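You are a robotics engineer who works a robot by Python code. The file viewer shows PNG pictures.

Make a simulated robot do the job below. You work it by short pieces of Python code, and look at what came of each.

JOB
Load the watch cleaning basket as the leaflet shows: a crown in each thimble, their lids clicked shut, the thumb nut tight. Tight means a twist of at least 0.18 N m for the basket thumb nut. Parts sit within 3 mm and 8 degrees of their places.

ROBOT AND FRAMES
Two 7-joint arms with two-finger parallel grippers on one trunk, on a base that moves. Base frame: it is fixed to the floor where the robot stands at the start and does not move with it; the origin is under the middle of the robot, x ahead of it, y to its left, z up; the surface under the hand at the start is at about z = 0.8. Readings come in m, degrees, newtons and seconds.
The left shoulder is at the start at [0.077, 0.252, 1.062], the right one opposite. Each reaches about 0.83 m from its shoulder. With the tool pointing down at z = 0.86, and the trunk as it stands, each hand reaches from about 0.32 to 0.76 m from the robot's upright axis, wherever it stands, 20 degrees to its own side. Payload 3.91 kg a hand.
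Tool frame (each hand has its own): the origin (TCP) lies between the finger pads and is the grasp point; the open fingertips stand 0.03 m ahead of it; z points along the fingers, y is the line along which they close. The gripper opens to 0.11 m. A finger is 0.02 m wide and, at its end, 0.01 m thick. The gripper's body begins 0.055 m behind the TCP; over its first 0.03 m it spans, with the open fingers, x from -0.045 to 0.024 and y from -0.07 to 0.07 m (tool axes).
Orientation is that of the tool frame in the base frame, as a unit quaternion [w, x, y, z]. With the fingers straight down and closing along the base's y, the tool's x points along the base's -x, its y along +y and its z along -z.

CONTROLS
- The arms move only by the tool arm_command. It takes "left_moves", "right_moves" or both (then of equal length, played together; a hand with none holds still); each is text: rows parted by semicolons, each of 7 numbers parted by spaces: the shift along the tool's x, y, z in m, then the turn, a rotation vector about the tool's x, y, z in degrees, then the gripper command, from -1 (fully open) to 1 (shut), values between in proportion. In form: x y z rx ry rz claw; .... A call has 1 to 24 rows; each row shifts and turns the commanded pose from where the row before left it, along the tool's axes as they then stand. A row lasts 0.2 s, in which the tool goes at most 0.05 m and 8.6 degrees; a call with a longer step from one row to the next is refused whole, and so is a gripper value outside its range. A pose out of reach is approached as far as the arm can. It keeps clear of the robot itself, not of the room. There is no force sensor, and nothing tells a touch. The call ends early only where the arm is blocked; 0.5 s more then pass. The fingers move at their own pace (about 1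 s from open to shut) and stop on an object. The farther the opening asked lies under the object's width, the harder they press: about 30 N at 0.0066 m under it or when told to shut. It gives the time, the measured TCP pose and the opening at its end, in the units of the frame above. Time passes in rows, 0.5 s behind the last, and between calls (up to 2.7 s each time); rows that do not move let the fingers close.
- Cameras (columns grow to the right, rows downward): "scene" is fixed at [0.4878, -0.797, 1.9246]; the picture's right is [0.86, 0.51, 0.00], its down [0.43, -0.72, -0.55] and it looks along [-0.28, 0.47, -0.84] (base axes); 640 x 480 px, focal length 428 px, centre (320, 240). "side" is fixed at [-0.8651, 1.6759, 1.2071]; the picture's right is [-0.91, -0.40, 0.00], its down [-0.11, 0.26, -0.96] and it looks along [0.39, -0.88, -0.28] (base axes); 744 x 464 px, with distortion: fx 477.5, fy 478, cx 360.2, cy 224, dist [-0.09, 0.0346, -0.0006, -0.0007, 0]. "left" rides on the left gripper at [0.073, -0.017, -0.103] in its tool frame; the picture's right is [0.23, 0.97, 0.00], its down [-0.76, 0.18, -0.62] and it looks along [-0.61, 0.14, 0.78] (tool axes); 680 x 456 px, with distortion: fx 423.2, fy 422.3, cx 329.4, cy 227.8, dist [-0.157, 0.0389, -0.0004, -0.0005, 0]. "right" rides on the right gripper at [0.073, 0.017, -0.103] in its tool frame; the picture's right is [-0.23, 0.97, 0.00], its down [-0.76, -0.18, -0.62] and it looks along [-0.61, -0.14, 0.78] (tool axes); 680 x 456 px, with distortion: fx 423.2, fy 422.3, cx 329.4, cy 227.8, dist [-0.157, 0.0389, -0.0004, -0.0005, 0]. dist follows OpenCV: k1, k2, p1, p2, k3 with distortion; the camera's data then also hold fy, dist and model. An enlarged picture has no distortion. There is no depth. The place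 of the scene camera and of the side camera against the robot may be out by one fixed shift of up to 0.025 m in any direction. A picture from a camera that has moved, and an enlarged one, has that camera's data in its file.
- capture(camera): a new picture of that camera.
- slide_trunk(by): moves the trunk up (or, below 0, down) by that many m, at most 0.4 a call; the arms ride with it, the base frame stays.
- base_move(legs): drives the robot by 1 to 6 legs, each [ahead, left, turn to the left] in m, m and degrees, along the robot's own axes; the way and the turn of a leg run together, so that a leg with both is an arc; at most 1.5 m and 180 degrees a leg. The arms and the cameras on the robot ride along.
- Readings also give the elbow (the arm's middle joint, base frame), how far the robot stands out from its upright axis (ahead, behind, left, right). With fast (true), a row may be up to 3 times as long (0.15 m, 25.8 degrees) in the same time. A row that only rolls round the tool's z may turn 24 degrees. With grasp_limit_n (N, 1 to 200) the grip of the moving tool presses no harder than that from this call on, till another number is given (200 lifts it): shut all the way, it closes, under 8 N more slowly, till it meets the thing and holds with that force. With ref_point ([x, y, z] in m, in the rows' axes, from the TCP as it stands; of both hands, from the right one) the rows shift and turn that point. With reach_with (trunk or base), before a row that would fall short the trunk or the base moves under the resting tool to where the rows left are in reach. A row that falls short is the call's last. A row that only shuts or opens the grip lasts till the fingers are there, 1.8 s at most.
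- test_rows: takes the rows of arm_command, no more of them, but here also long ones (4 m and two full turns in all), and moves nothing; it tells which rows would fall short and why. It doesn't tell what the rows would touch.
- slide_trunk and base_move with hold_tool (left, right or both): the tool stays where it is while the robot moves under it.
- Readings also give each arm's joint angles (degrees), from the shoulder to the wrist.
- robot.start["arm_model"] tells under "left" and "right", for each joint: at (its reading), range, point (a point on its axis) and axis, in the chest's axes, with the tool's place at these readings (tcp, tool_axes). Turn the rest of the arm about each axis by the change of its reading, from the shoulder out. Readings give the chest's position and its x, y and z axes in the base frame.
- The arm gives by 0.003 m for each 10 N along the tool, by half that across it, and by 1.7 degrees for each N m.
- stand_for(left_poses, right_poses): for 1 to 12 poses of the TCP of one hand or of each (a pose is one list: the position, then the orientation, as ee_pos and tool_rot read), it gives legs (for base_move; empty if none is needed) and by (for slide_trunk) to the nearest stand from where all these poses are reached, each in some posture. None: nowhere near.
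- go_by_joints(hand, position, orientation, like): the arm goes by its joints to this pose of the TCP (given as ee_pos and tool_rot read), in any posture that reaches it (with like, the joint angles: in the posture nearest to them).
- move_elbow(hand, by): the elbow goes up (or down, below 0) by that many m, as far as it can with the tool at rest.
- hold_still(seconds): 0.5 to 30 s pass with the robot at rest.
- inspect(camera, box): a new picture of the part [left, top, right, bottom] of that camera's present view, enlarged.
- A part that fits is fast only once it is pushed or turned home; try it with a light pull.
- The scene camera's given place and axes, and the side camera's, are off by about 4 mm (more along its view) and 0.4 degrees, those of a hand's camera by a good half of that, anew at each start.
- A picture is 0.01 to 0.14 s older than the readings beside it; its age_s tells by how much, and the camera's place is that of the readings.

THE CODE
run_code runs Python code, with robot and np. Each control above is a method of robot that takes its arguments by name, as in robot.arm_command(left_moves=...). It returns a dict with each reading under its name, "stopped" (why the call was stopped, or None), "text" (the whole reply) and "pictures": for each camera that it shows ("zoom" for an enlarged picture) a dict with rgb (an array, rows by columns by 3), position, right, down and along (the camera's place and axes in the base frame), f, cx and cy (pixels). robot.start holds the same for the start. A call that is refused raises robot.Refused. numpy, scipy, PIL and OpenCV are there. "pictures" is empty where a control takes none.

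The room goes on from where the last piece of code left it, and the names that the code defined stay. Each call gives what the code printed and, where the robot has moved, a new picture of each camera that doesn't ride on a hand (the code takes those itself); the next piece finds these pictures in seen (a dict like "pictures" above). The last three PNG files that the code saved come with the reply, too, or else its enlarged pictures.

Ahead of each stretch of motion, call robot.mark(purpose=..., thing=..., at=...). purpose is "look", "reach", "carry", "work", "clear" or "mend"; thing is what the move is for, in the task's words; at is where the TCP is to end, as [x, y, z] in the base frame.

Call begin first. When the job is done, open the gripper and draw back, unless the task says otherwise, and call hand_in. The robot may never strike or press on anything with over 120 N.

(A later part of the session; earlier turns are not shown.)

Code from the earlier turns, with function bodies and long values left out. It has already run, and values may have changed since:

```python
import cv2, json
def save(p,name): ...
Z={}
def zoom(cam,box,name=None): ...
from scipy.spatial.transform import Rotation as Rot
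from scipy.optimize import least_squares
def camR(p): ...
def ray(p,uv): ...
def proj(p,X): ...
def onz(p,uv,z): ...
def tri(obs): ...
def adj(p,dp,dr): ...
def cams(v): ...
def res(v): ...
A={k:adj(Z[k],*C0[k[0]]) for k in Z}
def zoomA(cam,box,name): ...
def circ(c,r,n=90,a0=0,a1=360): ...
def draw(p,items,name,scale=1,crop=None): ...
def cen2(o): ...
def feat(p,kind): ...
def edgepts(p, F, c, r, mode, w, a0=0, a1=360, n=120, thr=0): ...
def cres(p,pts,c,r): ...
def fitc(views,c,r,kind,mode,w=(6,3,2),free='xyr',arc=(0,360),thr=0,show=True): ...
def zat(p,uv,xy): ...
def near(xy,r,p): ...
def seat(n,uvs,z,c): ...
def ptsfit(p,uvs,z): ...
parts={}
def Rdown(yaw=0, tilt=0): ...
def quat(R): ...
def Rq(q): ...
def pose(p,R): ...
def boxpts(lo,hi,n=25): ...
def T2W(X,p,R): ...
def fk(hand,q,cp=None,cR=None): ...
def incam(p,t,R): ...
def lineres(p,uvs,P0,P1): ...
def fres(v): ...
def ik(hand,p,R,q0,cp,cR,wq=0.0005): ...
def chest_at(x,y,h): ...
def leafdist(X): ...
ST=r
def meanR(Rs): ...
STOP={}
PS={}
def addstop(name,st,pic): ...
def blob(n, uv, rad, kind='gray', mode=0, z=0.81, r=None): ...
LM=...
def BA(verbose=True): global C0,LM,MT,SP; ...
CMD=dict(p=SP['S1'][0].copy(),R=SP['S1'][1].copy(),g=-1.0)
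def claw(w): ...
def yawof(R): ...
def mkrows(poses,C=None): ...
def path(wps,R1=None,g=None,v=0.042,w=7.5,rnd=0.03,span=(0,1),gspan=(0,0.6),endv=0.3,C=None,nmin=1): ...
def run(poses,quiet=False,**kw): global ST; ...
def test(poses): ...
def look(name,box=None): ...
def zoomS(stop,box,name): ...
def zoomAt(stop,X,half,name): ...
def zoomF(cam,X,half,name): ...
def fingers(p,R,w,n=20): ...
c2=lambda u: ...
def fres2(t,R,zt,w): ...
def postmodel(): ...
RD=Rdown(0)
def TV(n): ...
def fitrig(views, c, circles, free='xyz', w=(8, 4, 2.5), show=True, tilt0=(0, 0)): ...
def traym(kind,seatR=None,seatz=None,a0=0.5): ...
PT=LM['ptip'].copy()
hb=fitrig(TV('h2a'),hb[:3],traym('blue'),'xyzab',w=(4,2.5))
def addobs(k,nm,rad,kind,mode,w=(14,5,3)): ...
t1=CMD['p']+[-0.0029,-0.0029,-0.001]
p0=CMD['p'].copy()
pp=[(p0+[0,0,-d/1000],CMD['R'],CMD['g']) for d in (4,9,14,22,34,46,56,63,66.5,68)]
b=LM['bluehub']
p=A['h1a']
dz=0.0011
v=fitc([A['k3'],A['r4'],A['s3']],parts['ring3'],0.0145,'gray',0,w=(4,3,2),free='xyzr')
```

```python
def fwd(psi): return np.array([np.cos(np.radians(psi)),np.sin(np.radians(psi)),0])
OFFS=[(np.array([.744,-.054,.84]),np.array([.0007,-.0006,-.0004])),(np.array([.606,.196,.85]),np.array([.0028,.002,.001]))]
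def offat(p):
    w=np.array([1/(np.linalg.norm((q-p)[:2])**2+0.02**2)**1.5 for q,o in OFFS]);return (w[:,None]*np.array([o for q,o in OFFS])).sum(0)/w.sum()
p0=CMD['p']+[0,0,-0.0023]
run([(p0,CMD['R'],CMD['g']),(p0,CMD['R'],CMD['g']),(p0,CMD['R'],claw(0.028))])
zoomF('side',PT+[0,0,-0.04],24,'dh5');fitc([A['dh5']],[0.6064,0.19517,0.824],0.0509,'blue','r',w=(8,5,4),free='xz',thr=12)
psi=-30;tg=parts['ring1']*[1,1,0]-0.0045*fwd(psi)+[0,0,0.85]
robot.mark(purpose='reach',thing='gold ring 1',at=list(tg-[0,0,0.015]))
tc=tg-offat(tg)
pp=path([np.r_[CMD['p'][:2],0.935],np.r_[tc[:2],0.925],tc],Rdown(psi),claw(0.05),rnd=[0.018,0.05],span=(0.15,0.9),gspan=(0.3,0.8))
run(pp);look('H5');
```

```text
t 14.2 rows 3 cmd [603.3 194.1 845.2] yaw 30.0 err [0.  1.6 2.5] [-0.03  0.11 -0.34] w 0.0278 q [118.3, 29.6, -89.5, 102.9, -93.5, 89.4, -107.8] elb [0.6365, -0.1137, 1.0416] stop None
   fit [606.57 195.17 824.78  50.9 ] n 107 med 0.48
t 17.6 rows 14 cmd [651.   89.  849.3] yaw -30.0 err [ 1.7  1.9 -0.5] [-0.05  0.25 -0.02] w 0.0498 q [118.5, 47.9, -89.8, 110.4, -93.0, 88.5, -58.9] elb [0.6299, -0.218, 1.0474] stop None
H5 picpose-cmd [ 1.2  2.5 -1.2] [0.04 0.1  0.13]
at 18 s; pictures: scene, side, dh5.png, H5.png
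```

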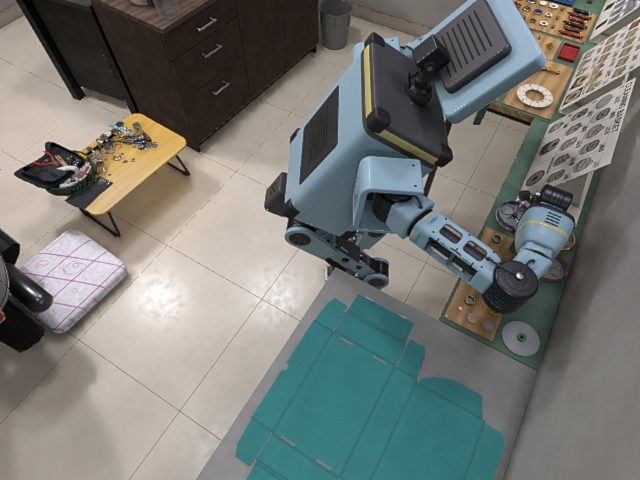

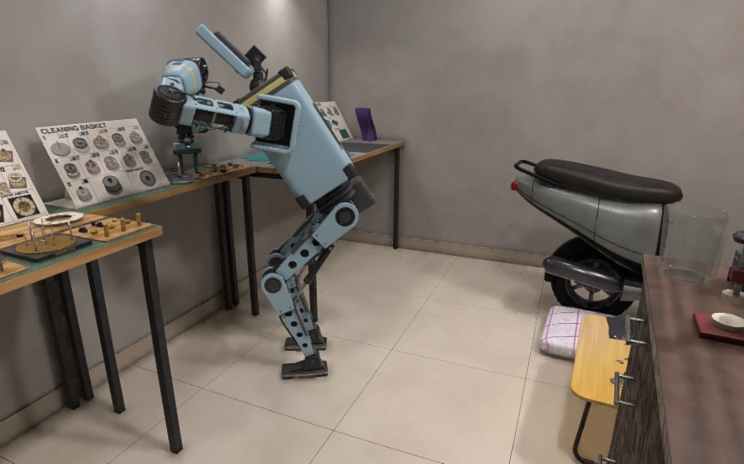

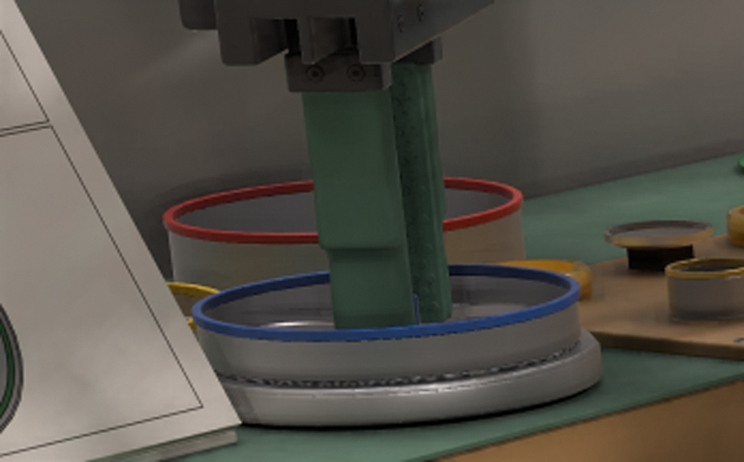

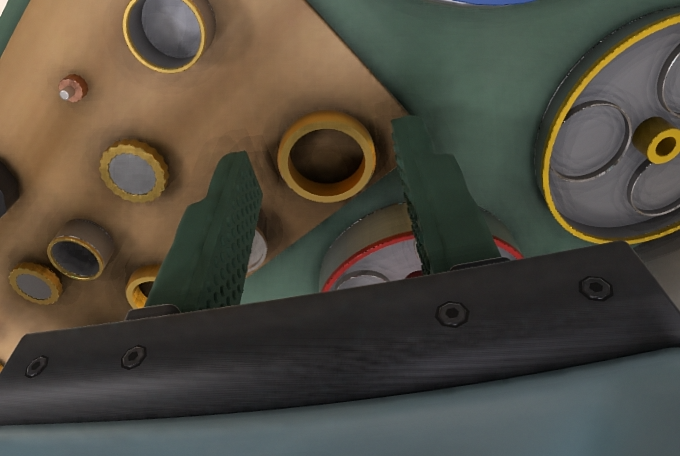

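```python
FULL=[(0,360)]
MOD=dict(ring=[(0,0,0,0.01444,'gray',0,FULL),(0,0,0,0.01742,'gray',0,FULL)],
         hub=[(0,0,0,0.00447,'gray',1,FULL)],screw=[(0,0,0,0.003,'sat',1,FULL)])
def tool2w(stop,c): return SP[stop][0]+SP[stop][1]@RD.T@np.array(c[:3])
def w2tool(stop,X): return RD@SP[stop][1].T@(np.array(X)-SP[stop][0])
def locate(stop,marks,w=(8,4,2.5),show=True):
    # marks: (picture name, world centre, circles); refines the tool pose of the stop
    p0,R0=STOP[stop]['p'],STOP[stop]['R'];v=np.r_[SP[stop][0]-p0,Rot.from_matrix(SP[stop][1]@R0.T).as_rotvec()];FF={}
    def cam(n,u):
        R=Rot.from_rotvec(u[3:]).as_matrix()@R0;return incam(Z[n],p0+u[:3]+R@MT['t'],R@MT['R'])
    for ww in w:
        E=[]
        for n,c,circles in marks:
            q=cam(n,v);sc_=min(1,Z[n]['f']/1200+0.2)
            for (dx,dy,dz,r,kind,mode,arcs,*th) in circles:
                if (n,kind) not in FF: FF[n,kind]=feat(Z[n],kind)
                cc=np.array(c[:3])+[dx,dy,dz]
                e=np.vstack([edgepts(q,FF[n,kind],cc,r,mode,max(ww*sc_,1.75),*a,n=max(12,int((a[1]-a[0])/4)),thr=th[0] if th else 0.5) for a in arcs])
                if len(e)>3: E.append((n,e,cc,r))
        def f(u):
            qs={n:cam(n,u) for n in set(x[0] for x in E)}
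            return np.r_[np.concatenate([cres(qs[n],e,c_,r)/Z[n]['f']*0.18/0.00008/np.sqrt(len(e)/3) for n,e,c_,r in E]),u[:3]/0.004,u[3:]/np.radians(0.35)]
        s=least_squares(f,v,loss='cauchy',f_scale=0.4,x_scale=1e-4);v=s.x
    R=Rot.from_rotvec(v[3:]).as_matrix()@R0;SP[stop]=(p0+v[:3],R)
    for n in PS:
        if PS[n]==stop: A[n]=cam(n,v)
    c=STOP[stop]['cmd']
    if show: print(stop,'pose',np.round(SP[stop][0]*1000,2),'-cmd',np.round((SP[stop][0]-c['p'])*1000,2),np.round(np.degrees(Rot.from_matrix(R@c['R'].T).as_rotvec()),2),'-read',np.round(v[:3]*1000,2),'med px',[round(float(np.median(np.abs(cres(cam(n,v),e,c_,r)))),2) for n,e,c_,r in E])
    return SP[stop][0]-c['p']
zoomAt('H5',parts['ring1'],80,'h5a')
c=fitrig(TV('h5a'),w2tool('H5',parts['ring1']),MOD['ring'],'xyz',w=(9,5,2.5));print('expected',w2tool('H5',parts['ring1'])*1000)
zoomAt('H5',LM['yelhub'],70,'h5b');zoomAt('H5',LM['th1'],90,'h5c')
v=fitc([A['h5c']],LM['th1'],0.01138,'gold',1,w=(8,5,3),free='xyr');v=fitc([A['h5c']],v[:3],0.0129,'gold',-1,w=(3,),free='xyr',arc=(-100,60))
MOD['th']=[(0,0,0,0.01145,'gold',1,FULL)]
o=locate('H5',[('h5a',parts['ring1'],MOD['ring']),('h5b',LM['yelhub'],MOD['hub'])]);print(w2tool('H5',parts['ring1'])*1000)
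draw(A['h5a'],[circ(parts['ring1'],.01444),circ(parts['ring1'],.01742),circ(parts['ring1']-[0,0,.0045],.0189),circ(parts['ring1']-[0,0,.009],.01444)],'a',2)
draw(A['h5c'],[circ(LM['th1'],.0114),circ(LM['th1'],.0129),circ(LM['th1']-[0,0,.0138],.0127)],'b',2);
```

```text
rig [  5.62  -0.01 -36.  ] tilt/yaw [0. 0. 0.] n 237 med 0.33
expected [  5.7187  -0.2435 -36.3742]
   fit [586.8   86.58 817.2   11.27] n 93 med 0.45
   fit [586.62  86.63 817.2   13.18] n 103 med 0.21
H5 pose [652.34  90.99 848.03] -cmd [ 1.33  2.   -1.31] [-0.14 -0.02  0.08] -read [-0.13 -0.19 -0.45] med px [0.3, 0.48, 0.86]
[  5.594   -0.0058 -35.9438]
at 18 s; pictures: h5c.png, a.png, b.png
```

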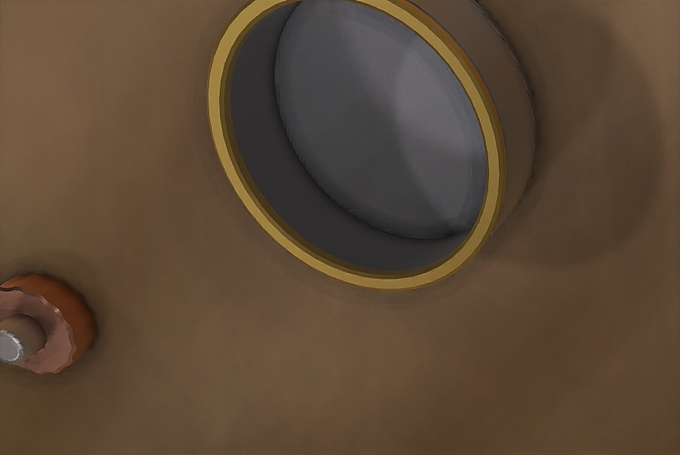

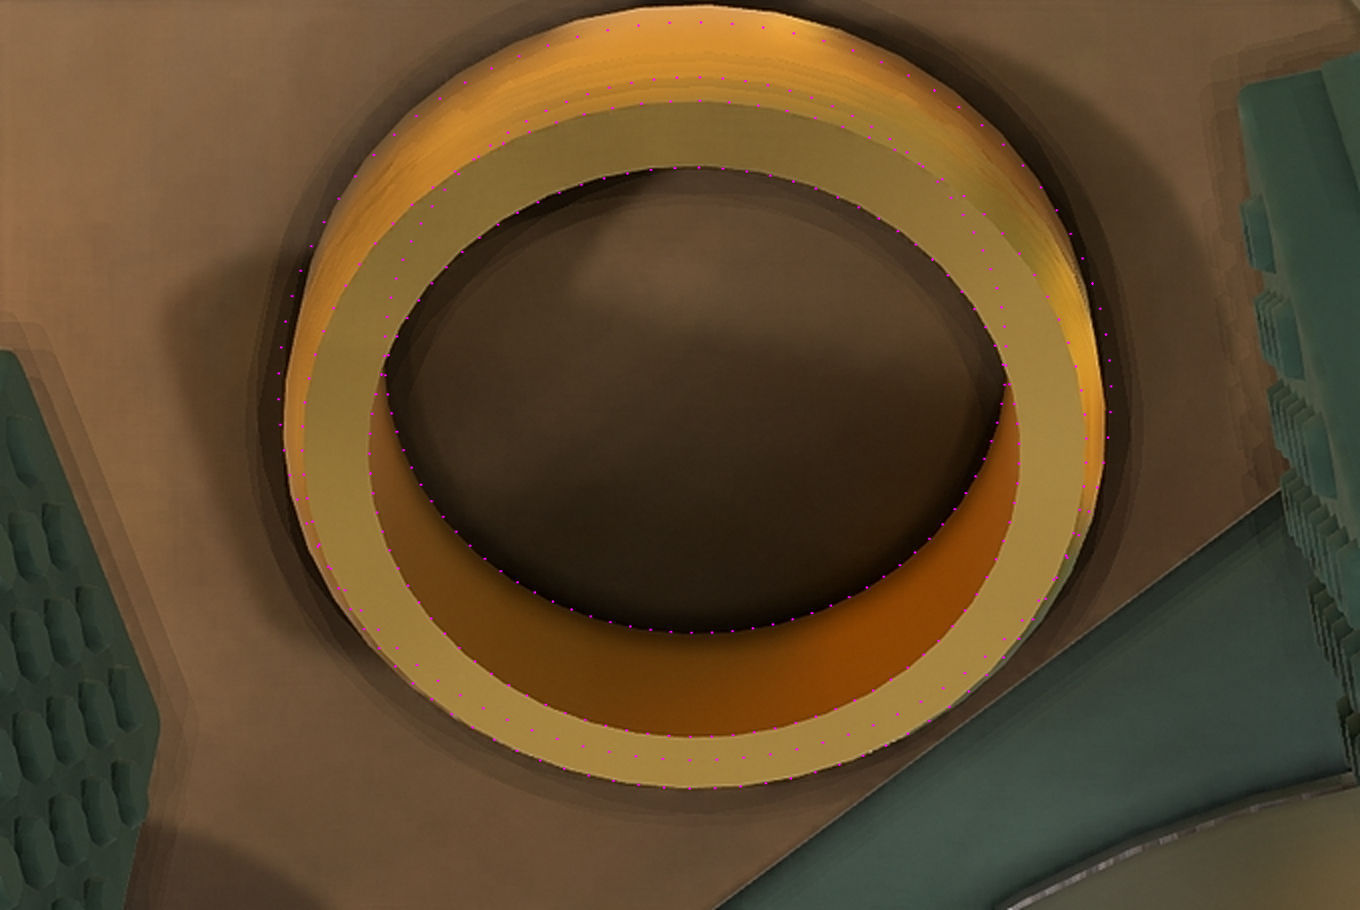

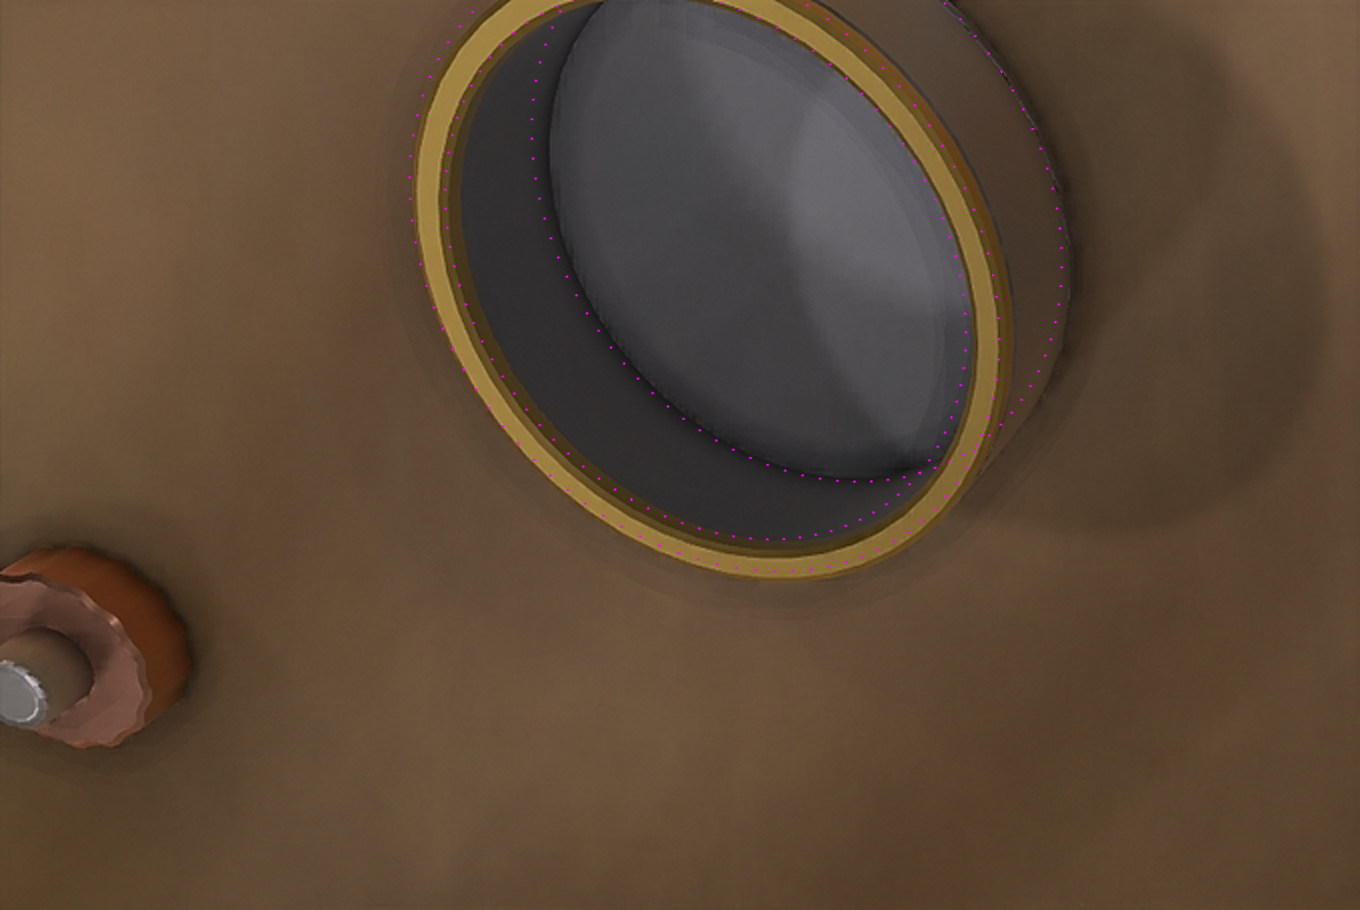

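```python
def l2w(d): return CMD['R']@RD.T@np.array(d,float)
def stepto(d,v=0.008,first=0.7):
    # d in the level tool frame; the sideways part is done in the first rows
    D=l2w(d);n=max(2,int(np.ceil(abs(D[2])/v))+1);u=np.sin(np.linspace(0,1,n+1)[1:]*np.pi/2)
    uz=np.interp(np.linspace(0,1,n+1)[1:],[0,0.25,0.75,1],[0,0.22,0.87,1]);ul=np.minimum(1,first*np.arange(1,n+1))
    return [(CMD['p']+np.r_[D[:2]*a,D[2]*b],CMD['R'],CMD['g']) for a,b in zip(ul,uz)]
def grip(c,want,w,lag=0.0005,**kw):
    d=np.array(c[:3])-want;d[2]-=lag
    pp=stepto(d);pp+=[(pp[-1][0],CMD['R'],claw(w))];return run(pp,**kw)
OFFS.append((SP['H5'][0],o))
grip(c,[0.0045,0,-0.0231],0.029);look('G2');zoomAt('G2',parts['ring1'],85,'g2a')
held=fitrig(TV('g2a'),[0.0045,0,-0.0231],MOD['ring'],'xyzab',w=(9,5,2.5))
```

```text
t 19.0 rows 4 cmd [652.   88.4 835.9] yaw -30.0 err [ 0.8  0.5 -0.5] [-0.02  0.36 -0.02] w 0.0348 q [117.1, 47.9, -90.4, 110.1, -94.4, 87.4, -59.1] elb [0.628, -0.2158, 1.0443] stop None
G2 picpose-cmd [ 0.   2.1 -1.3] [-0.13  0.17  0.08]
   rig [  4.58   0.01 -22.35] tilt/yaw [0.16 0.24 0.  ] n 232 med 0.37
at 19 s; pictures: scene, side, G2.png, g2a.png
```

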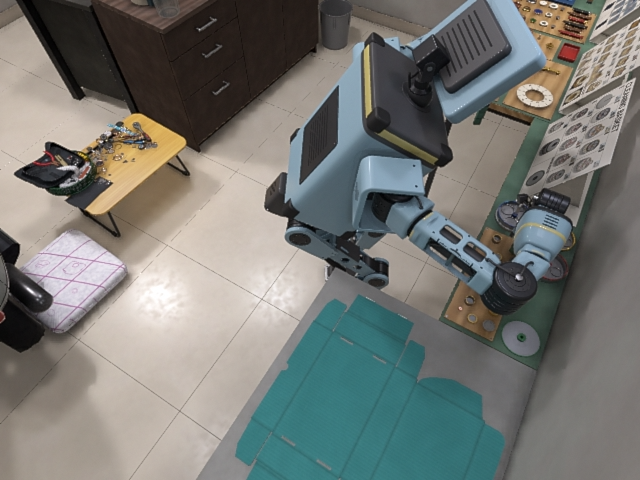

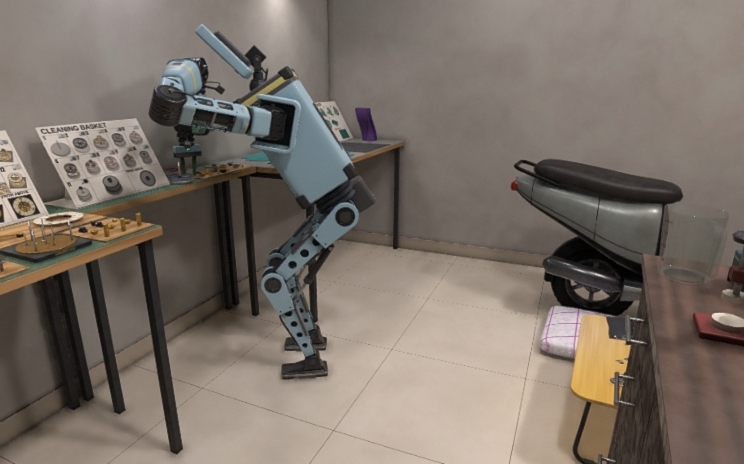

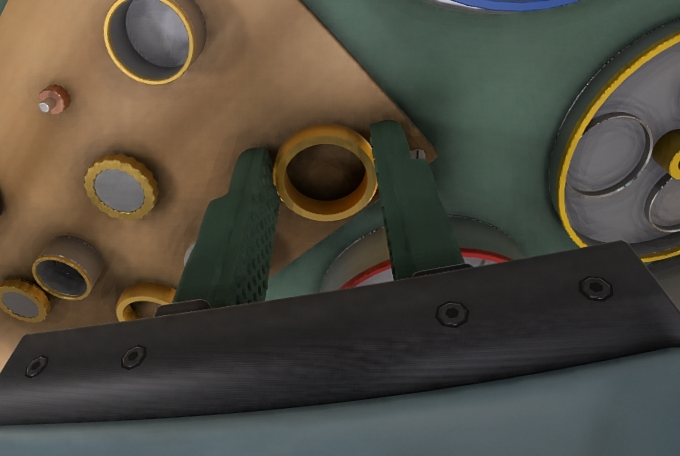

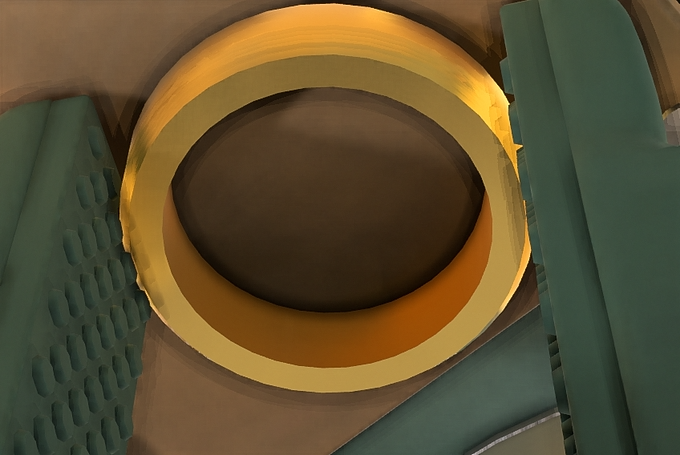

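```python
POSTXY=np.array([0.6065,0.1959,0]);TH0=30.4
def seatxy(k,th0=None): return POSTXY+0.029*fwd((TH0 if th0 is None else th0)+120*k)
PSI={0:30,1:-30,2:-90}
def tcpfor(X,psi,held): return np.array(X)-Rot.from_euler('z',psi,degrees=True).apply(np.r_[held[:2],0])
k=2;tg=tcpfor(seatxy(k),PSI[k],held)+[0,0,0.8595]
robot.mark(purpose='carry',thing='gold ring 1',at=list(tg-[0,0,0.015]))
tc=tg-offat(tg)
pp=path([np.r_[CMD['p'][:2],0.872],np.r_[tc[:2],0.872],tc],Rdown(PSI[k]),rnd=[0.02,0.012],span=(0.12,0.92))
test(pp);run(pp);look('H6');zoomS('H6',[150,0,510,260],'h6a');
```

```text
every row is in reach
t 22.2 rows 13 cmd [604.  169.5 858.6] yaw -90.0 err [ 0.1  0.4 -0.4] [-0.24  0.24  0.16] w 0.0344 q [120.2, 33.9, -89.2, 107.4, -91.6, 90.2, 12.0] elb [0.6409, -0.1338, 1.0498] stop None
H6 picpose-cmd [-1.   1.4  1. ] [-0.2   0.21  0.09]
at 22 s; pictures: scene, side, H6.png, h6a.png
```

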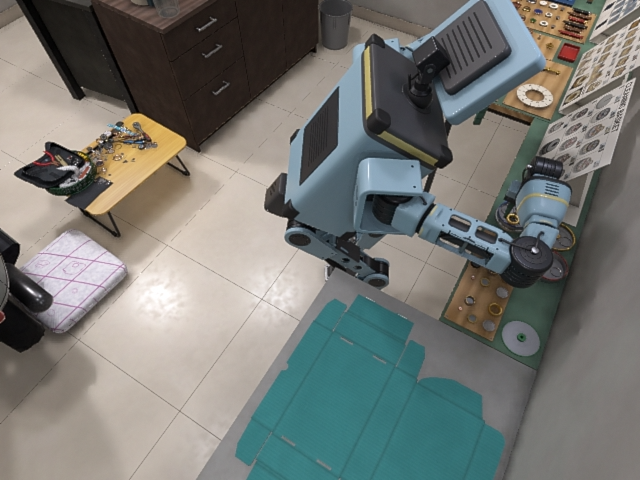

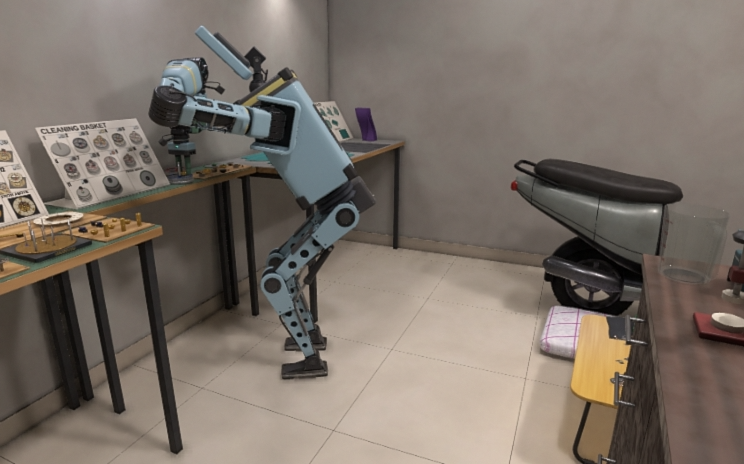

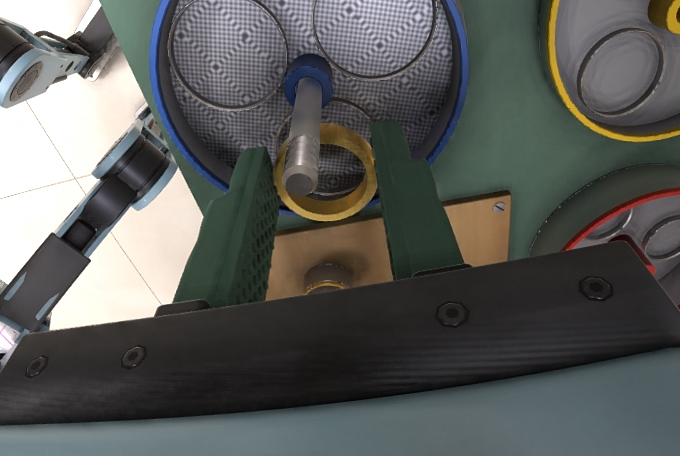

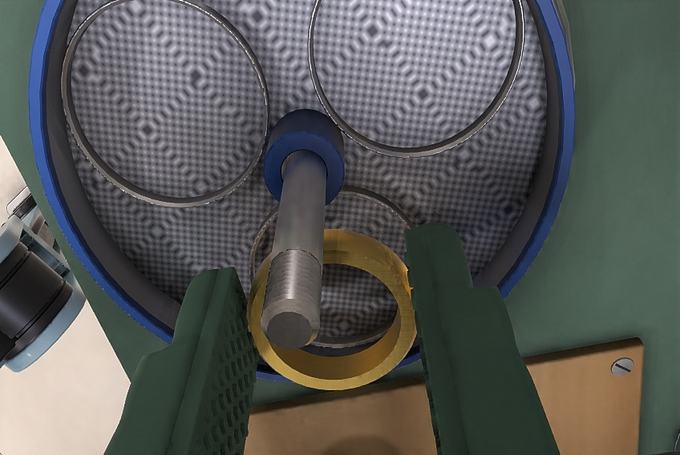

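```python
TOP={'blue':0.8259}
def rimm(kind,arcs=FULL): return [(0,0,-0.0002,0.05197,kind,-1,arcs,3),(0,0,-0.0002,0.0495,kind,1,arcs,3)]
def measure_tray(stop,nm,kind,top,arcs=FULL,free='xyz'):
    c0=w2tool(stop,POSTXY+[0,0,top]);c=fitrig(TV(nm),c0,rimm(kind,arcs),'xyz',w=(7,4,2.5),tilt0=(0,0))
    c5=fitrig(TV(nm),c[:3],rimm(kind,arcs),'xyzab',w=(2.5,))
    print('   tray in world by readings',np.round(tool2w(stop,c)*1000,2));return c,c5
c,c5=measure_tray('H6','h6a','blue',TOP['blue'],[(25,130),(225,320)])
h2=fitrig(TV('h6a'),held[:3],MOD['ring'],'xyz',w=(3,2))
psi=yawof(CMD['R'])
def seats_tool(c,psi,th0,dz): return [np.array(c[:3])+0.029*fwd(th0+120*k-psi)+[0,0,dz] for k in range(3)]
ss=seats_tool(c,psi,TH0,-0.0116)
draw(TV('h6a'),[circ(c,.05197),circ(c,.0495),circ(c,.008),circ(h2,.01444),circ(h2,.01742),circ(c[:3]+[0,0,0.8823-0.8259],0.0028)]+[(circ(s,.02),(255,0,0)) for s in ss],'a',2);print((ss[2]-h2[:3])*1000)
```

```text
rig [-24.18   1.92 -34.24] tilt/yaw [0. 0. 0.] n 72 med 0.30
   rig [-23.95   2.1  -34.32] tilt/yaw [-0.63  0.27  0.  ] n 72 med 0.31
   tray in world by readings [605.25 194.47 824.57]
   rig [  4.66  -0.04 -22.68] tilt/yaw [0. 0. 0.] n 214 med 0.23
[  0.1525   2.1633 -23.1573]
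at 22 s; pictures: a.png
```

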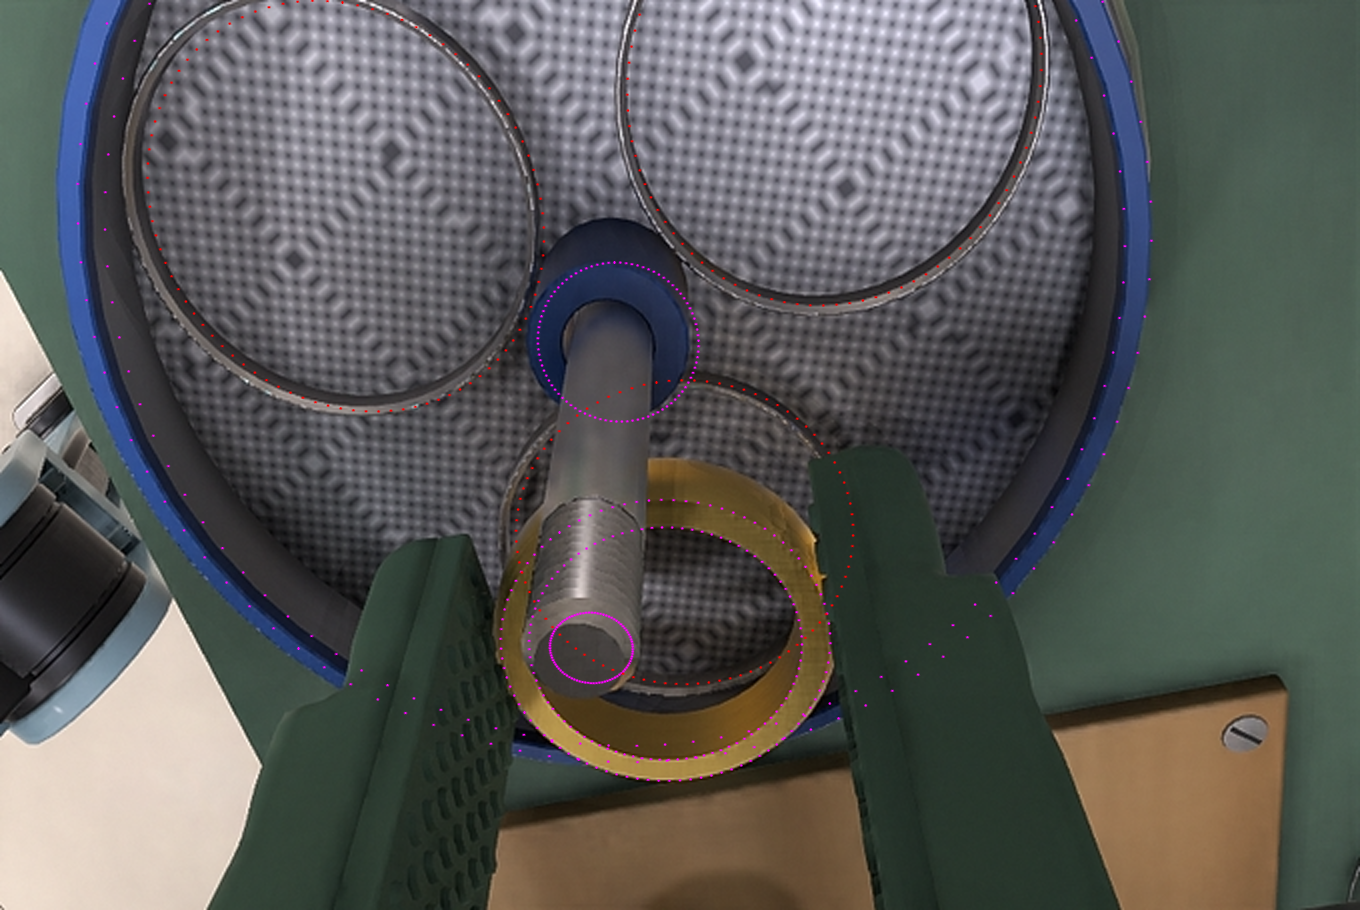

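```python
def cleanarcs(p,c,r,outer,occl=None,margin=0.0):
    a=np.arange(0,360,3.);X=circ(c,r,120);n=(X-np.array(c[:3]))[:,:2]/r;d=X-np.array(p['position']);s=np.sum(n*d[:,:2],1)/np.abs(d[:,2])
    ok=(s>-margin) if outer else (s<margin)
    if occl is not None: ok&=~occl(X)
    arcs=[];i=0
    while i<120:
        if ok[i]:
            j=i
            while j+1<120 and ok[j+1]: j+=1
            if j>i+1: arcs.append((a[i],a[j]))
            i=j
        i+=1
    return arcs
def occluder(p,w,extra=()):
    # mask of the fingers and the body in the level tool frame
    H,W=p['rgb'].shape[:2];M=np.zeros((H,W),np.uint8)
    hulls=[boxpts((-.011,s*(w/2-.0005),-.031),(.011,s*(w/2+.011),0.0),2) for s in (1,-1)]+[boxpts((-.011,s*(w/2-.0005),-.005),(.011,s*(w/2+.0145),0.05),2) for s in (1,-1)]+[boxpts((-.025,-.06,.054),(.02,.06,.07),12)]+list(extra)
    for X in hulls:
        uv=proj(p,X);cv2.fillConvexPoly(M,cv2.convexHull(np.clip(uv,-3000,3000).astype(np.int32)),1)
    M=cv2.dilate(M,np.ones((9,9),np.uint8))
    def f(X):
        uv=np.round(proj(p,X)).astype(int);ins=(uv[:,0]>=4)&(uv[:,0]<W-4)&(uv[:,1]>=4)&(uv[:,1]<H-4)
        o=np.ones(len(X),bool);o[ins]=M[uv[ins,1],uv[ins,0]]>0;return o
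    return f
def cyl(c,r,z0,z1): return np.vstack([circ([c[0],c[1],z0],r,24),circ([c[0],c[1],z1],r,24)])
def measure_tray(stop,nm,kind,top,extra=()):
    p=TV(nm);c=w2tool(stop,POSTXY+[0,0,top]);occ=occluder(p,ST['right_width'],list(extra)+[cyl(c,.0045,c[2],c[2]+0.8823-top)])
    c=fitrig(p,c,[(0,0,-.0005,.0507,kind,'r',cleanarcs(p,c,.0507,True,occ,9),8)],'xyz',w=(18,9),show=False)
    m=[(0,0,-0.0002,0.05197,kind,-1,cleanarcs(p,c,.052,True,occ,0.03),3)]
    ai=cleanarcs(p,c,.0495,False,occ,0.03)
    if ai: m+=[(0,0,-0.0002,0.0495,kind,1,ai,3)]
    c=fitrig(p,c[:3],m,'xyz',w=(5,2.5));c5=fitrig(p,c[:3],m,'xyzab',w=(2.5,))
    print('   tray in world by readings',np.round(tool2w(stop,c)*1000,2),[(int(a),int(b)) for a,b in m[0][6]]);return c,c5
c,c5=measure_tray('H6','h6a','blue',TOP['blue'],[cyl(held,.019,held[2]-.009,held[2])])
ss=seats_tool(c,psi,TH0,-0.0116)
draw(TV('h6a'),[circ(c,.05197),circ(c,.0495),circ(c,.008),circ(h2,.01444),circ(h2,.01742),circ(c[:3]+[0,0,0.8823-0.8259],0.0028)]+[(circ(s,.02),(255,0,0)) for s in ss],'a',2);print((ss[2]-h2[:3])*1000)
```

```text
rig [-25.33   1.28 -31.73] tilt/yaw [0. 0. 0.] n 46 med 0.18
   rig [-25.16   1.25 -31.67] tilt/yaw [0.09 0.54 0.  ] n 46 med 0.17
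   tray in world by readings [604.62 195.63 827.07] [(48, 111), (222, 300)]
[ -0.9962   1.5268 -20.6492]
at 22 s; pictures: a.png
```

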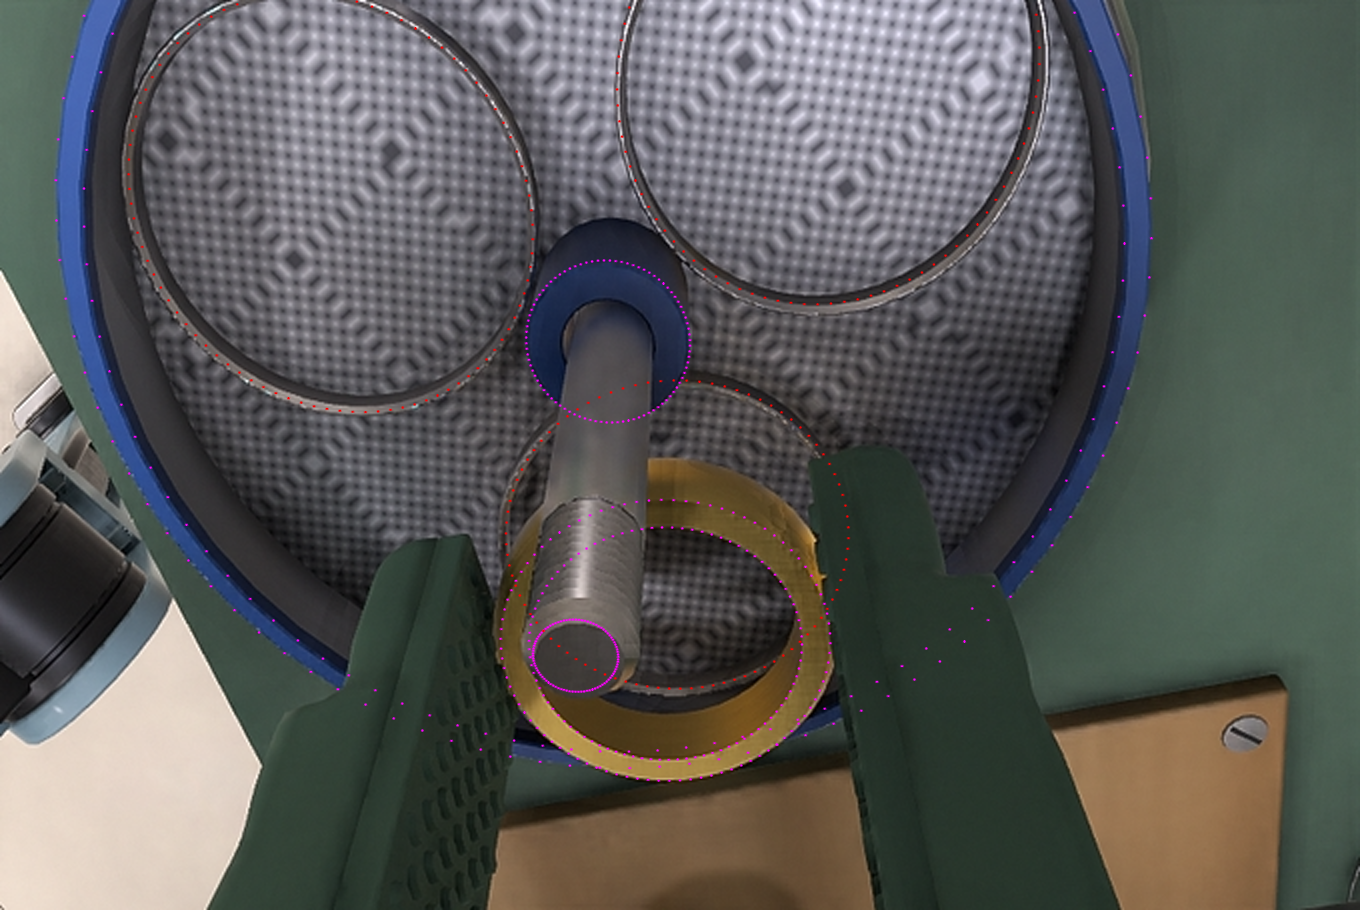

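```python
TH0=29.7
ss=seats_tool(c,psi,TH0,-0.0114);d=ss[2]-h2[:3];d[2]=ss[2][2]+0.030+0.0003;print(d*1000)
OFFP={2:(POSTXY+[0,0,TOP['blue']]-CMD['R']@RD.T@c[:3])-CMD['p']};print(OFFP)
pp=stepto(d);pp+=[(pp[-1][0],CMD['R'],claw(0.0415))]
run(pp);look('R1');zoomS('R1',[150,0,510,260],'r1a')
cc,_=measure_tray('R1','r1a','blue',TOP['blue']);rr=fitrig(TV('r1a'),held[:3]-[0,0,0.001],MOD['ring'],'xyzab',w=(5,3,2))
print('ring-seat',(rr[:3]-seats_tool(cc,psi,TH0,0)[2])*1000)
```

```text
[ -0.9959   1.1725 -12.8316]
{2: array([ 0.0013,  0.0011, -0.001 ])}
t 23.9 rows 4 cmd [605.1 170.5 845.8] yaw -90.0 err [-2.4  1.7  0.4] [-0.    0.65  0.32] w 0.04 q [118.9, 33.8, -89.8, 107.2, -92.7, 89.1, 11.7] elb [0.639, -0.135, 1.0436] stop None
R1 picpose-cmd [-3.2  1.2 -0.9] [-0.17  0.47  0.32]
   rig [-23.95   5.44 -19.31] tilt/yaw [0. 0. 0.] n 80 med 0.46
   rig [-24.3    5.31 -19.41] tilt/yaw [ 0.47 -0.67  0.  ] n 81 med 0.26
   tray in world by readings [607.44 195.91 826.13] [(0, 12), (48, 114), (219, 291), (330, 336), (348, 357)]
   rig [  4.39  -0.87 -24.52] tilt/yaw [ 1.49 -1.13  0.  ] n 161 med 0.30
ring-seat [-0.6584 -6.1616 -5.2112]
at 24 s; pictures: scene, side, R1.png, r1a.png
```

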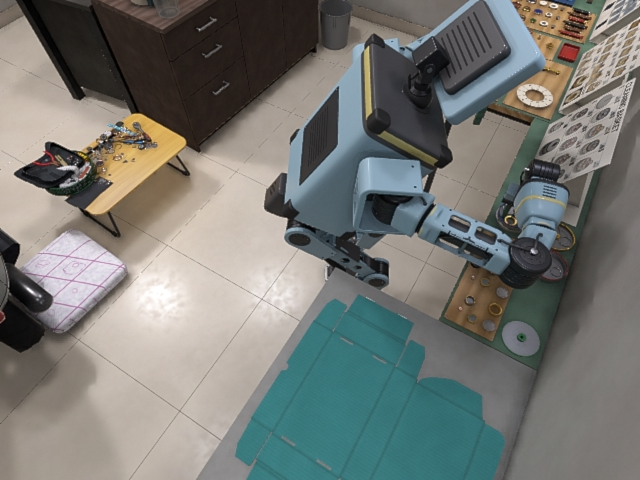

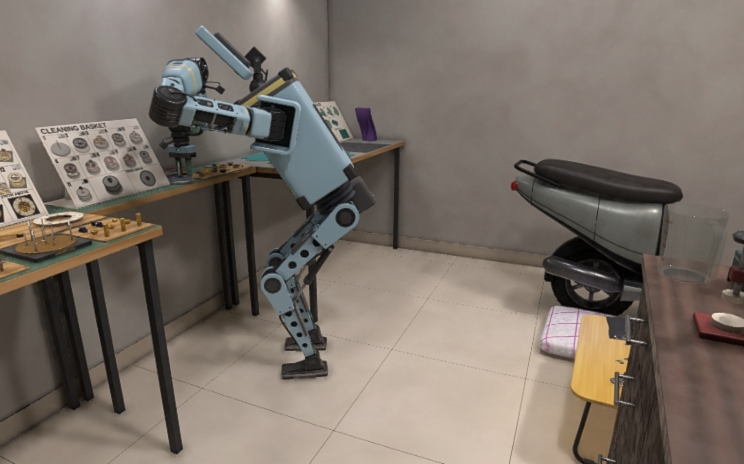

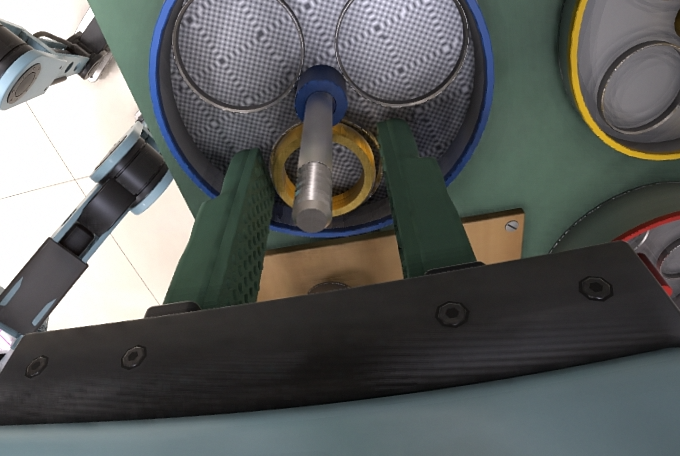

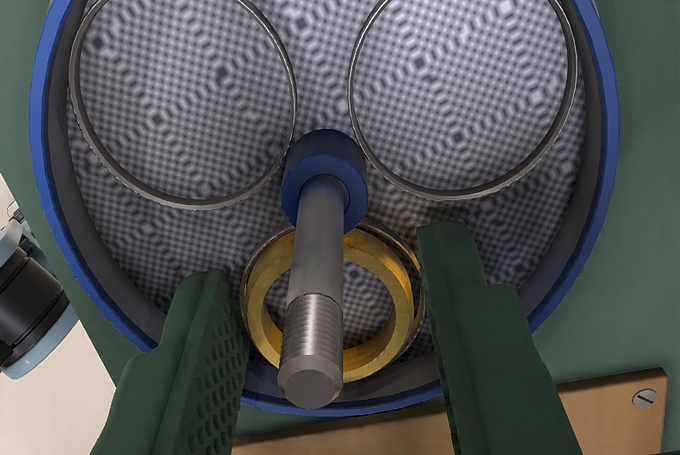

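```python
print(ST['text'])
for st,nm,uv in (('H6','h6a',(622.5,367)),('R1','r1a',(645,398))):
    v=fitc([A[nm]],onz(A[nm],uv,0.8035),0.003,'sat',1,w=(4,3),free='xy',show=False);print(st,'screw D seen at',v[:3]*1000,'map',LM['scrD']*1000)
p=zoomF('side',PT+[0,0,-0.04],24,'dr1');fitc([A['dr1']],[0.6064,0.19517,0.824],0.0509,'blue','r',w=(12,5,4),free='xz',thr=12);draw(p,postmodel(),'a',2)
p=zoomF('side',PT+[0,0,0.03],50,'dr2')
p=zoomF('scene',PT+[0,0,-0.04],28,'sr1');draw(p,postmodel(),'b',2);
```

```text
time_s: 23.9
left_ee_pos: [0.3577, 0.3268, 1.0597]
left_tool_rot: [0.001, -0.248, 0.969, -0.001]
left_width: 0.1099
left_joint angles: [133.8, 33.5, -63.4, 125.2, -61.8, 110.0, -80.8]
left_elbow: [0.2382, 0.5862, 1.1286]
right_ee_pos: [0.6027, 0.1722, 0.8462]
right_tool_rot: [-0.004, 0.705, 0.709, -0.004]
right_width: 0.04
right_joint angles: [118.9, 33.8, -89.8, 107.2, -92.7, 89.1, 11.7]
right_elbow: [0.639, -0.135, 1.0436]
right joints allow a turn about the tool's z of: [160.0, -180.0]
trunk travel left (down, up): [-0.325, 0.189]
robot x, y, heading: [0.1241, 0.053, 28.7]
stands out: [0.56, 0.312, 0.487, 0.473]
chest position: [0.17, 0.0781, 1.0713]
chest axes: [[0.7416, 0.4043, -0.5353], [-0.4788, 0.8779, -0.0003], [0.4699, 0.2565, 0.8446]]
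H6 screw D seen at [674.4584 113.6422 803.5   ] map [675.2036 115.1299 803.6521]
R1 screw D seen at [674.5912 115.0739 803.5   ] map [675.2036 115.1299 803.6521]
   fit [608.5  195.17 824.81  50.9 ] n 93 med 0.47
at 24 s; pictures: dr2.png, sr1.png, b.png
```

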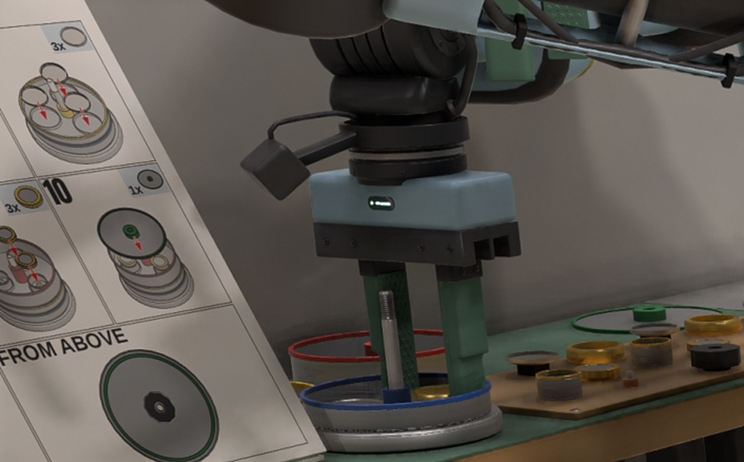

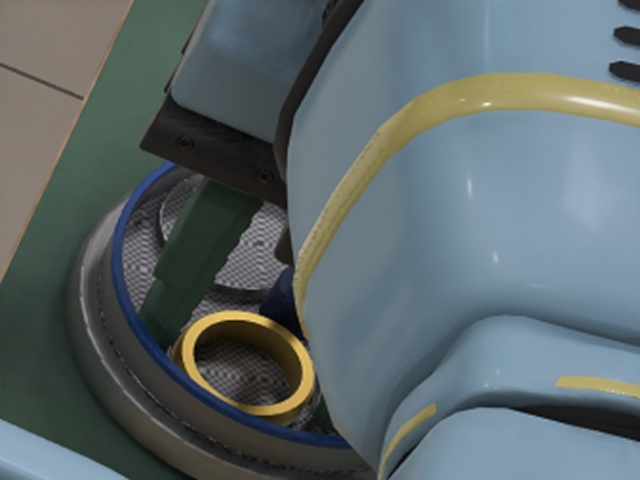

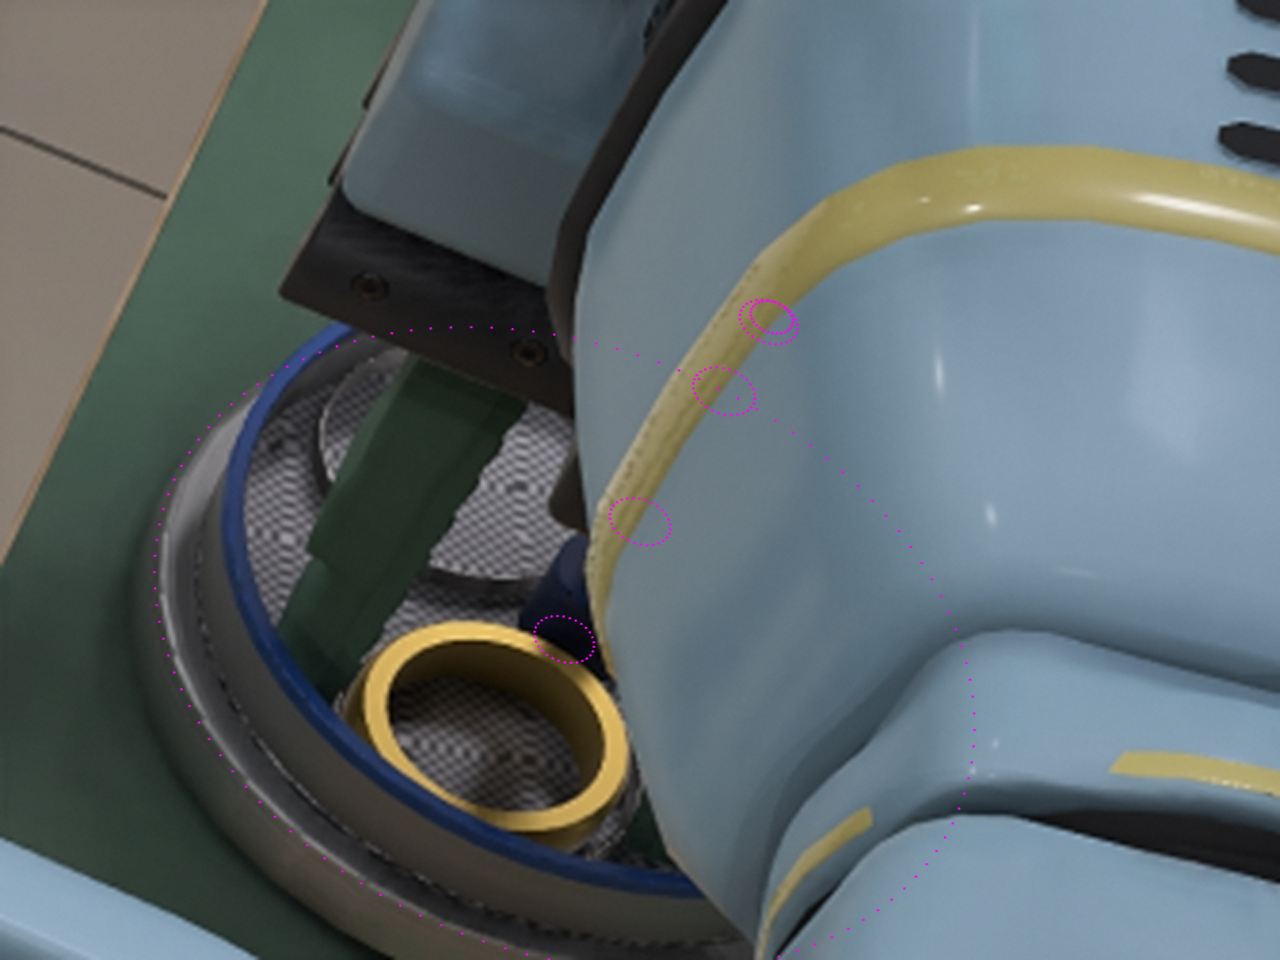

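```python
draw(A['dr1'],postmodel(),'a',2)
zoomS('R1',[330,90,470,200],'r1b');zoomS('R1',[190,120,330,230],'r1c');
```

```text
at 24 s; pictures: a.png, r1b.png, r1c.png
```

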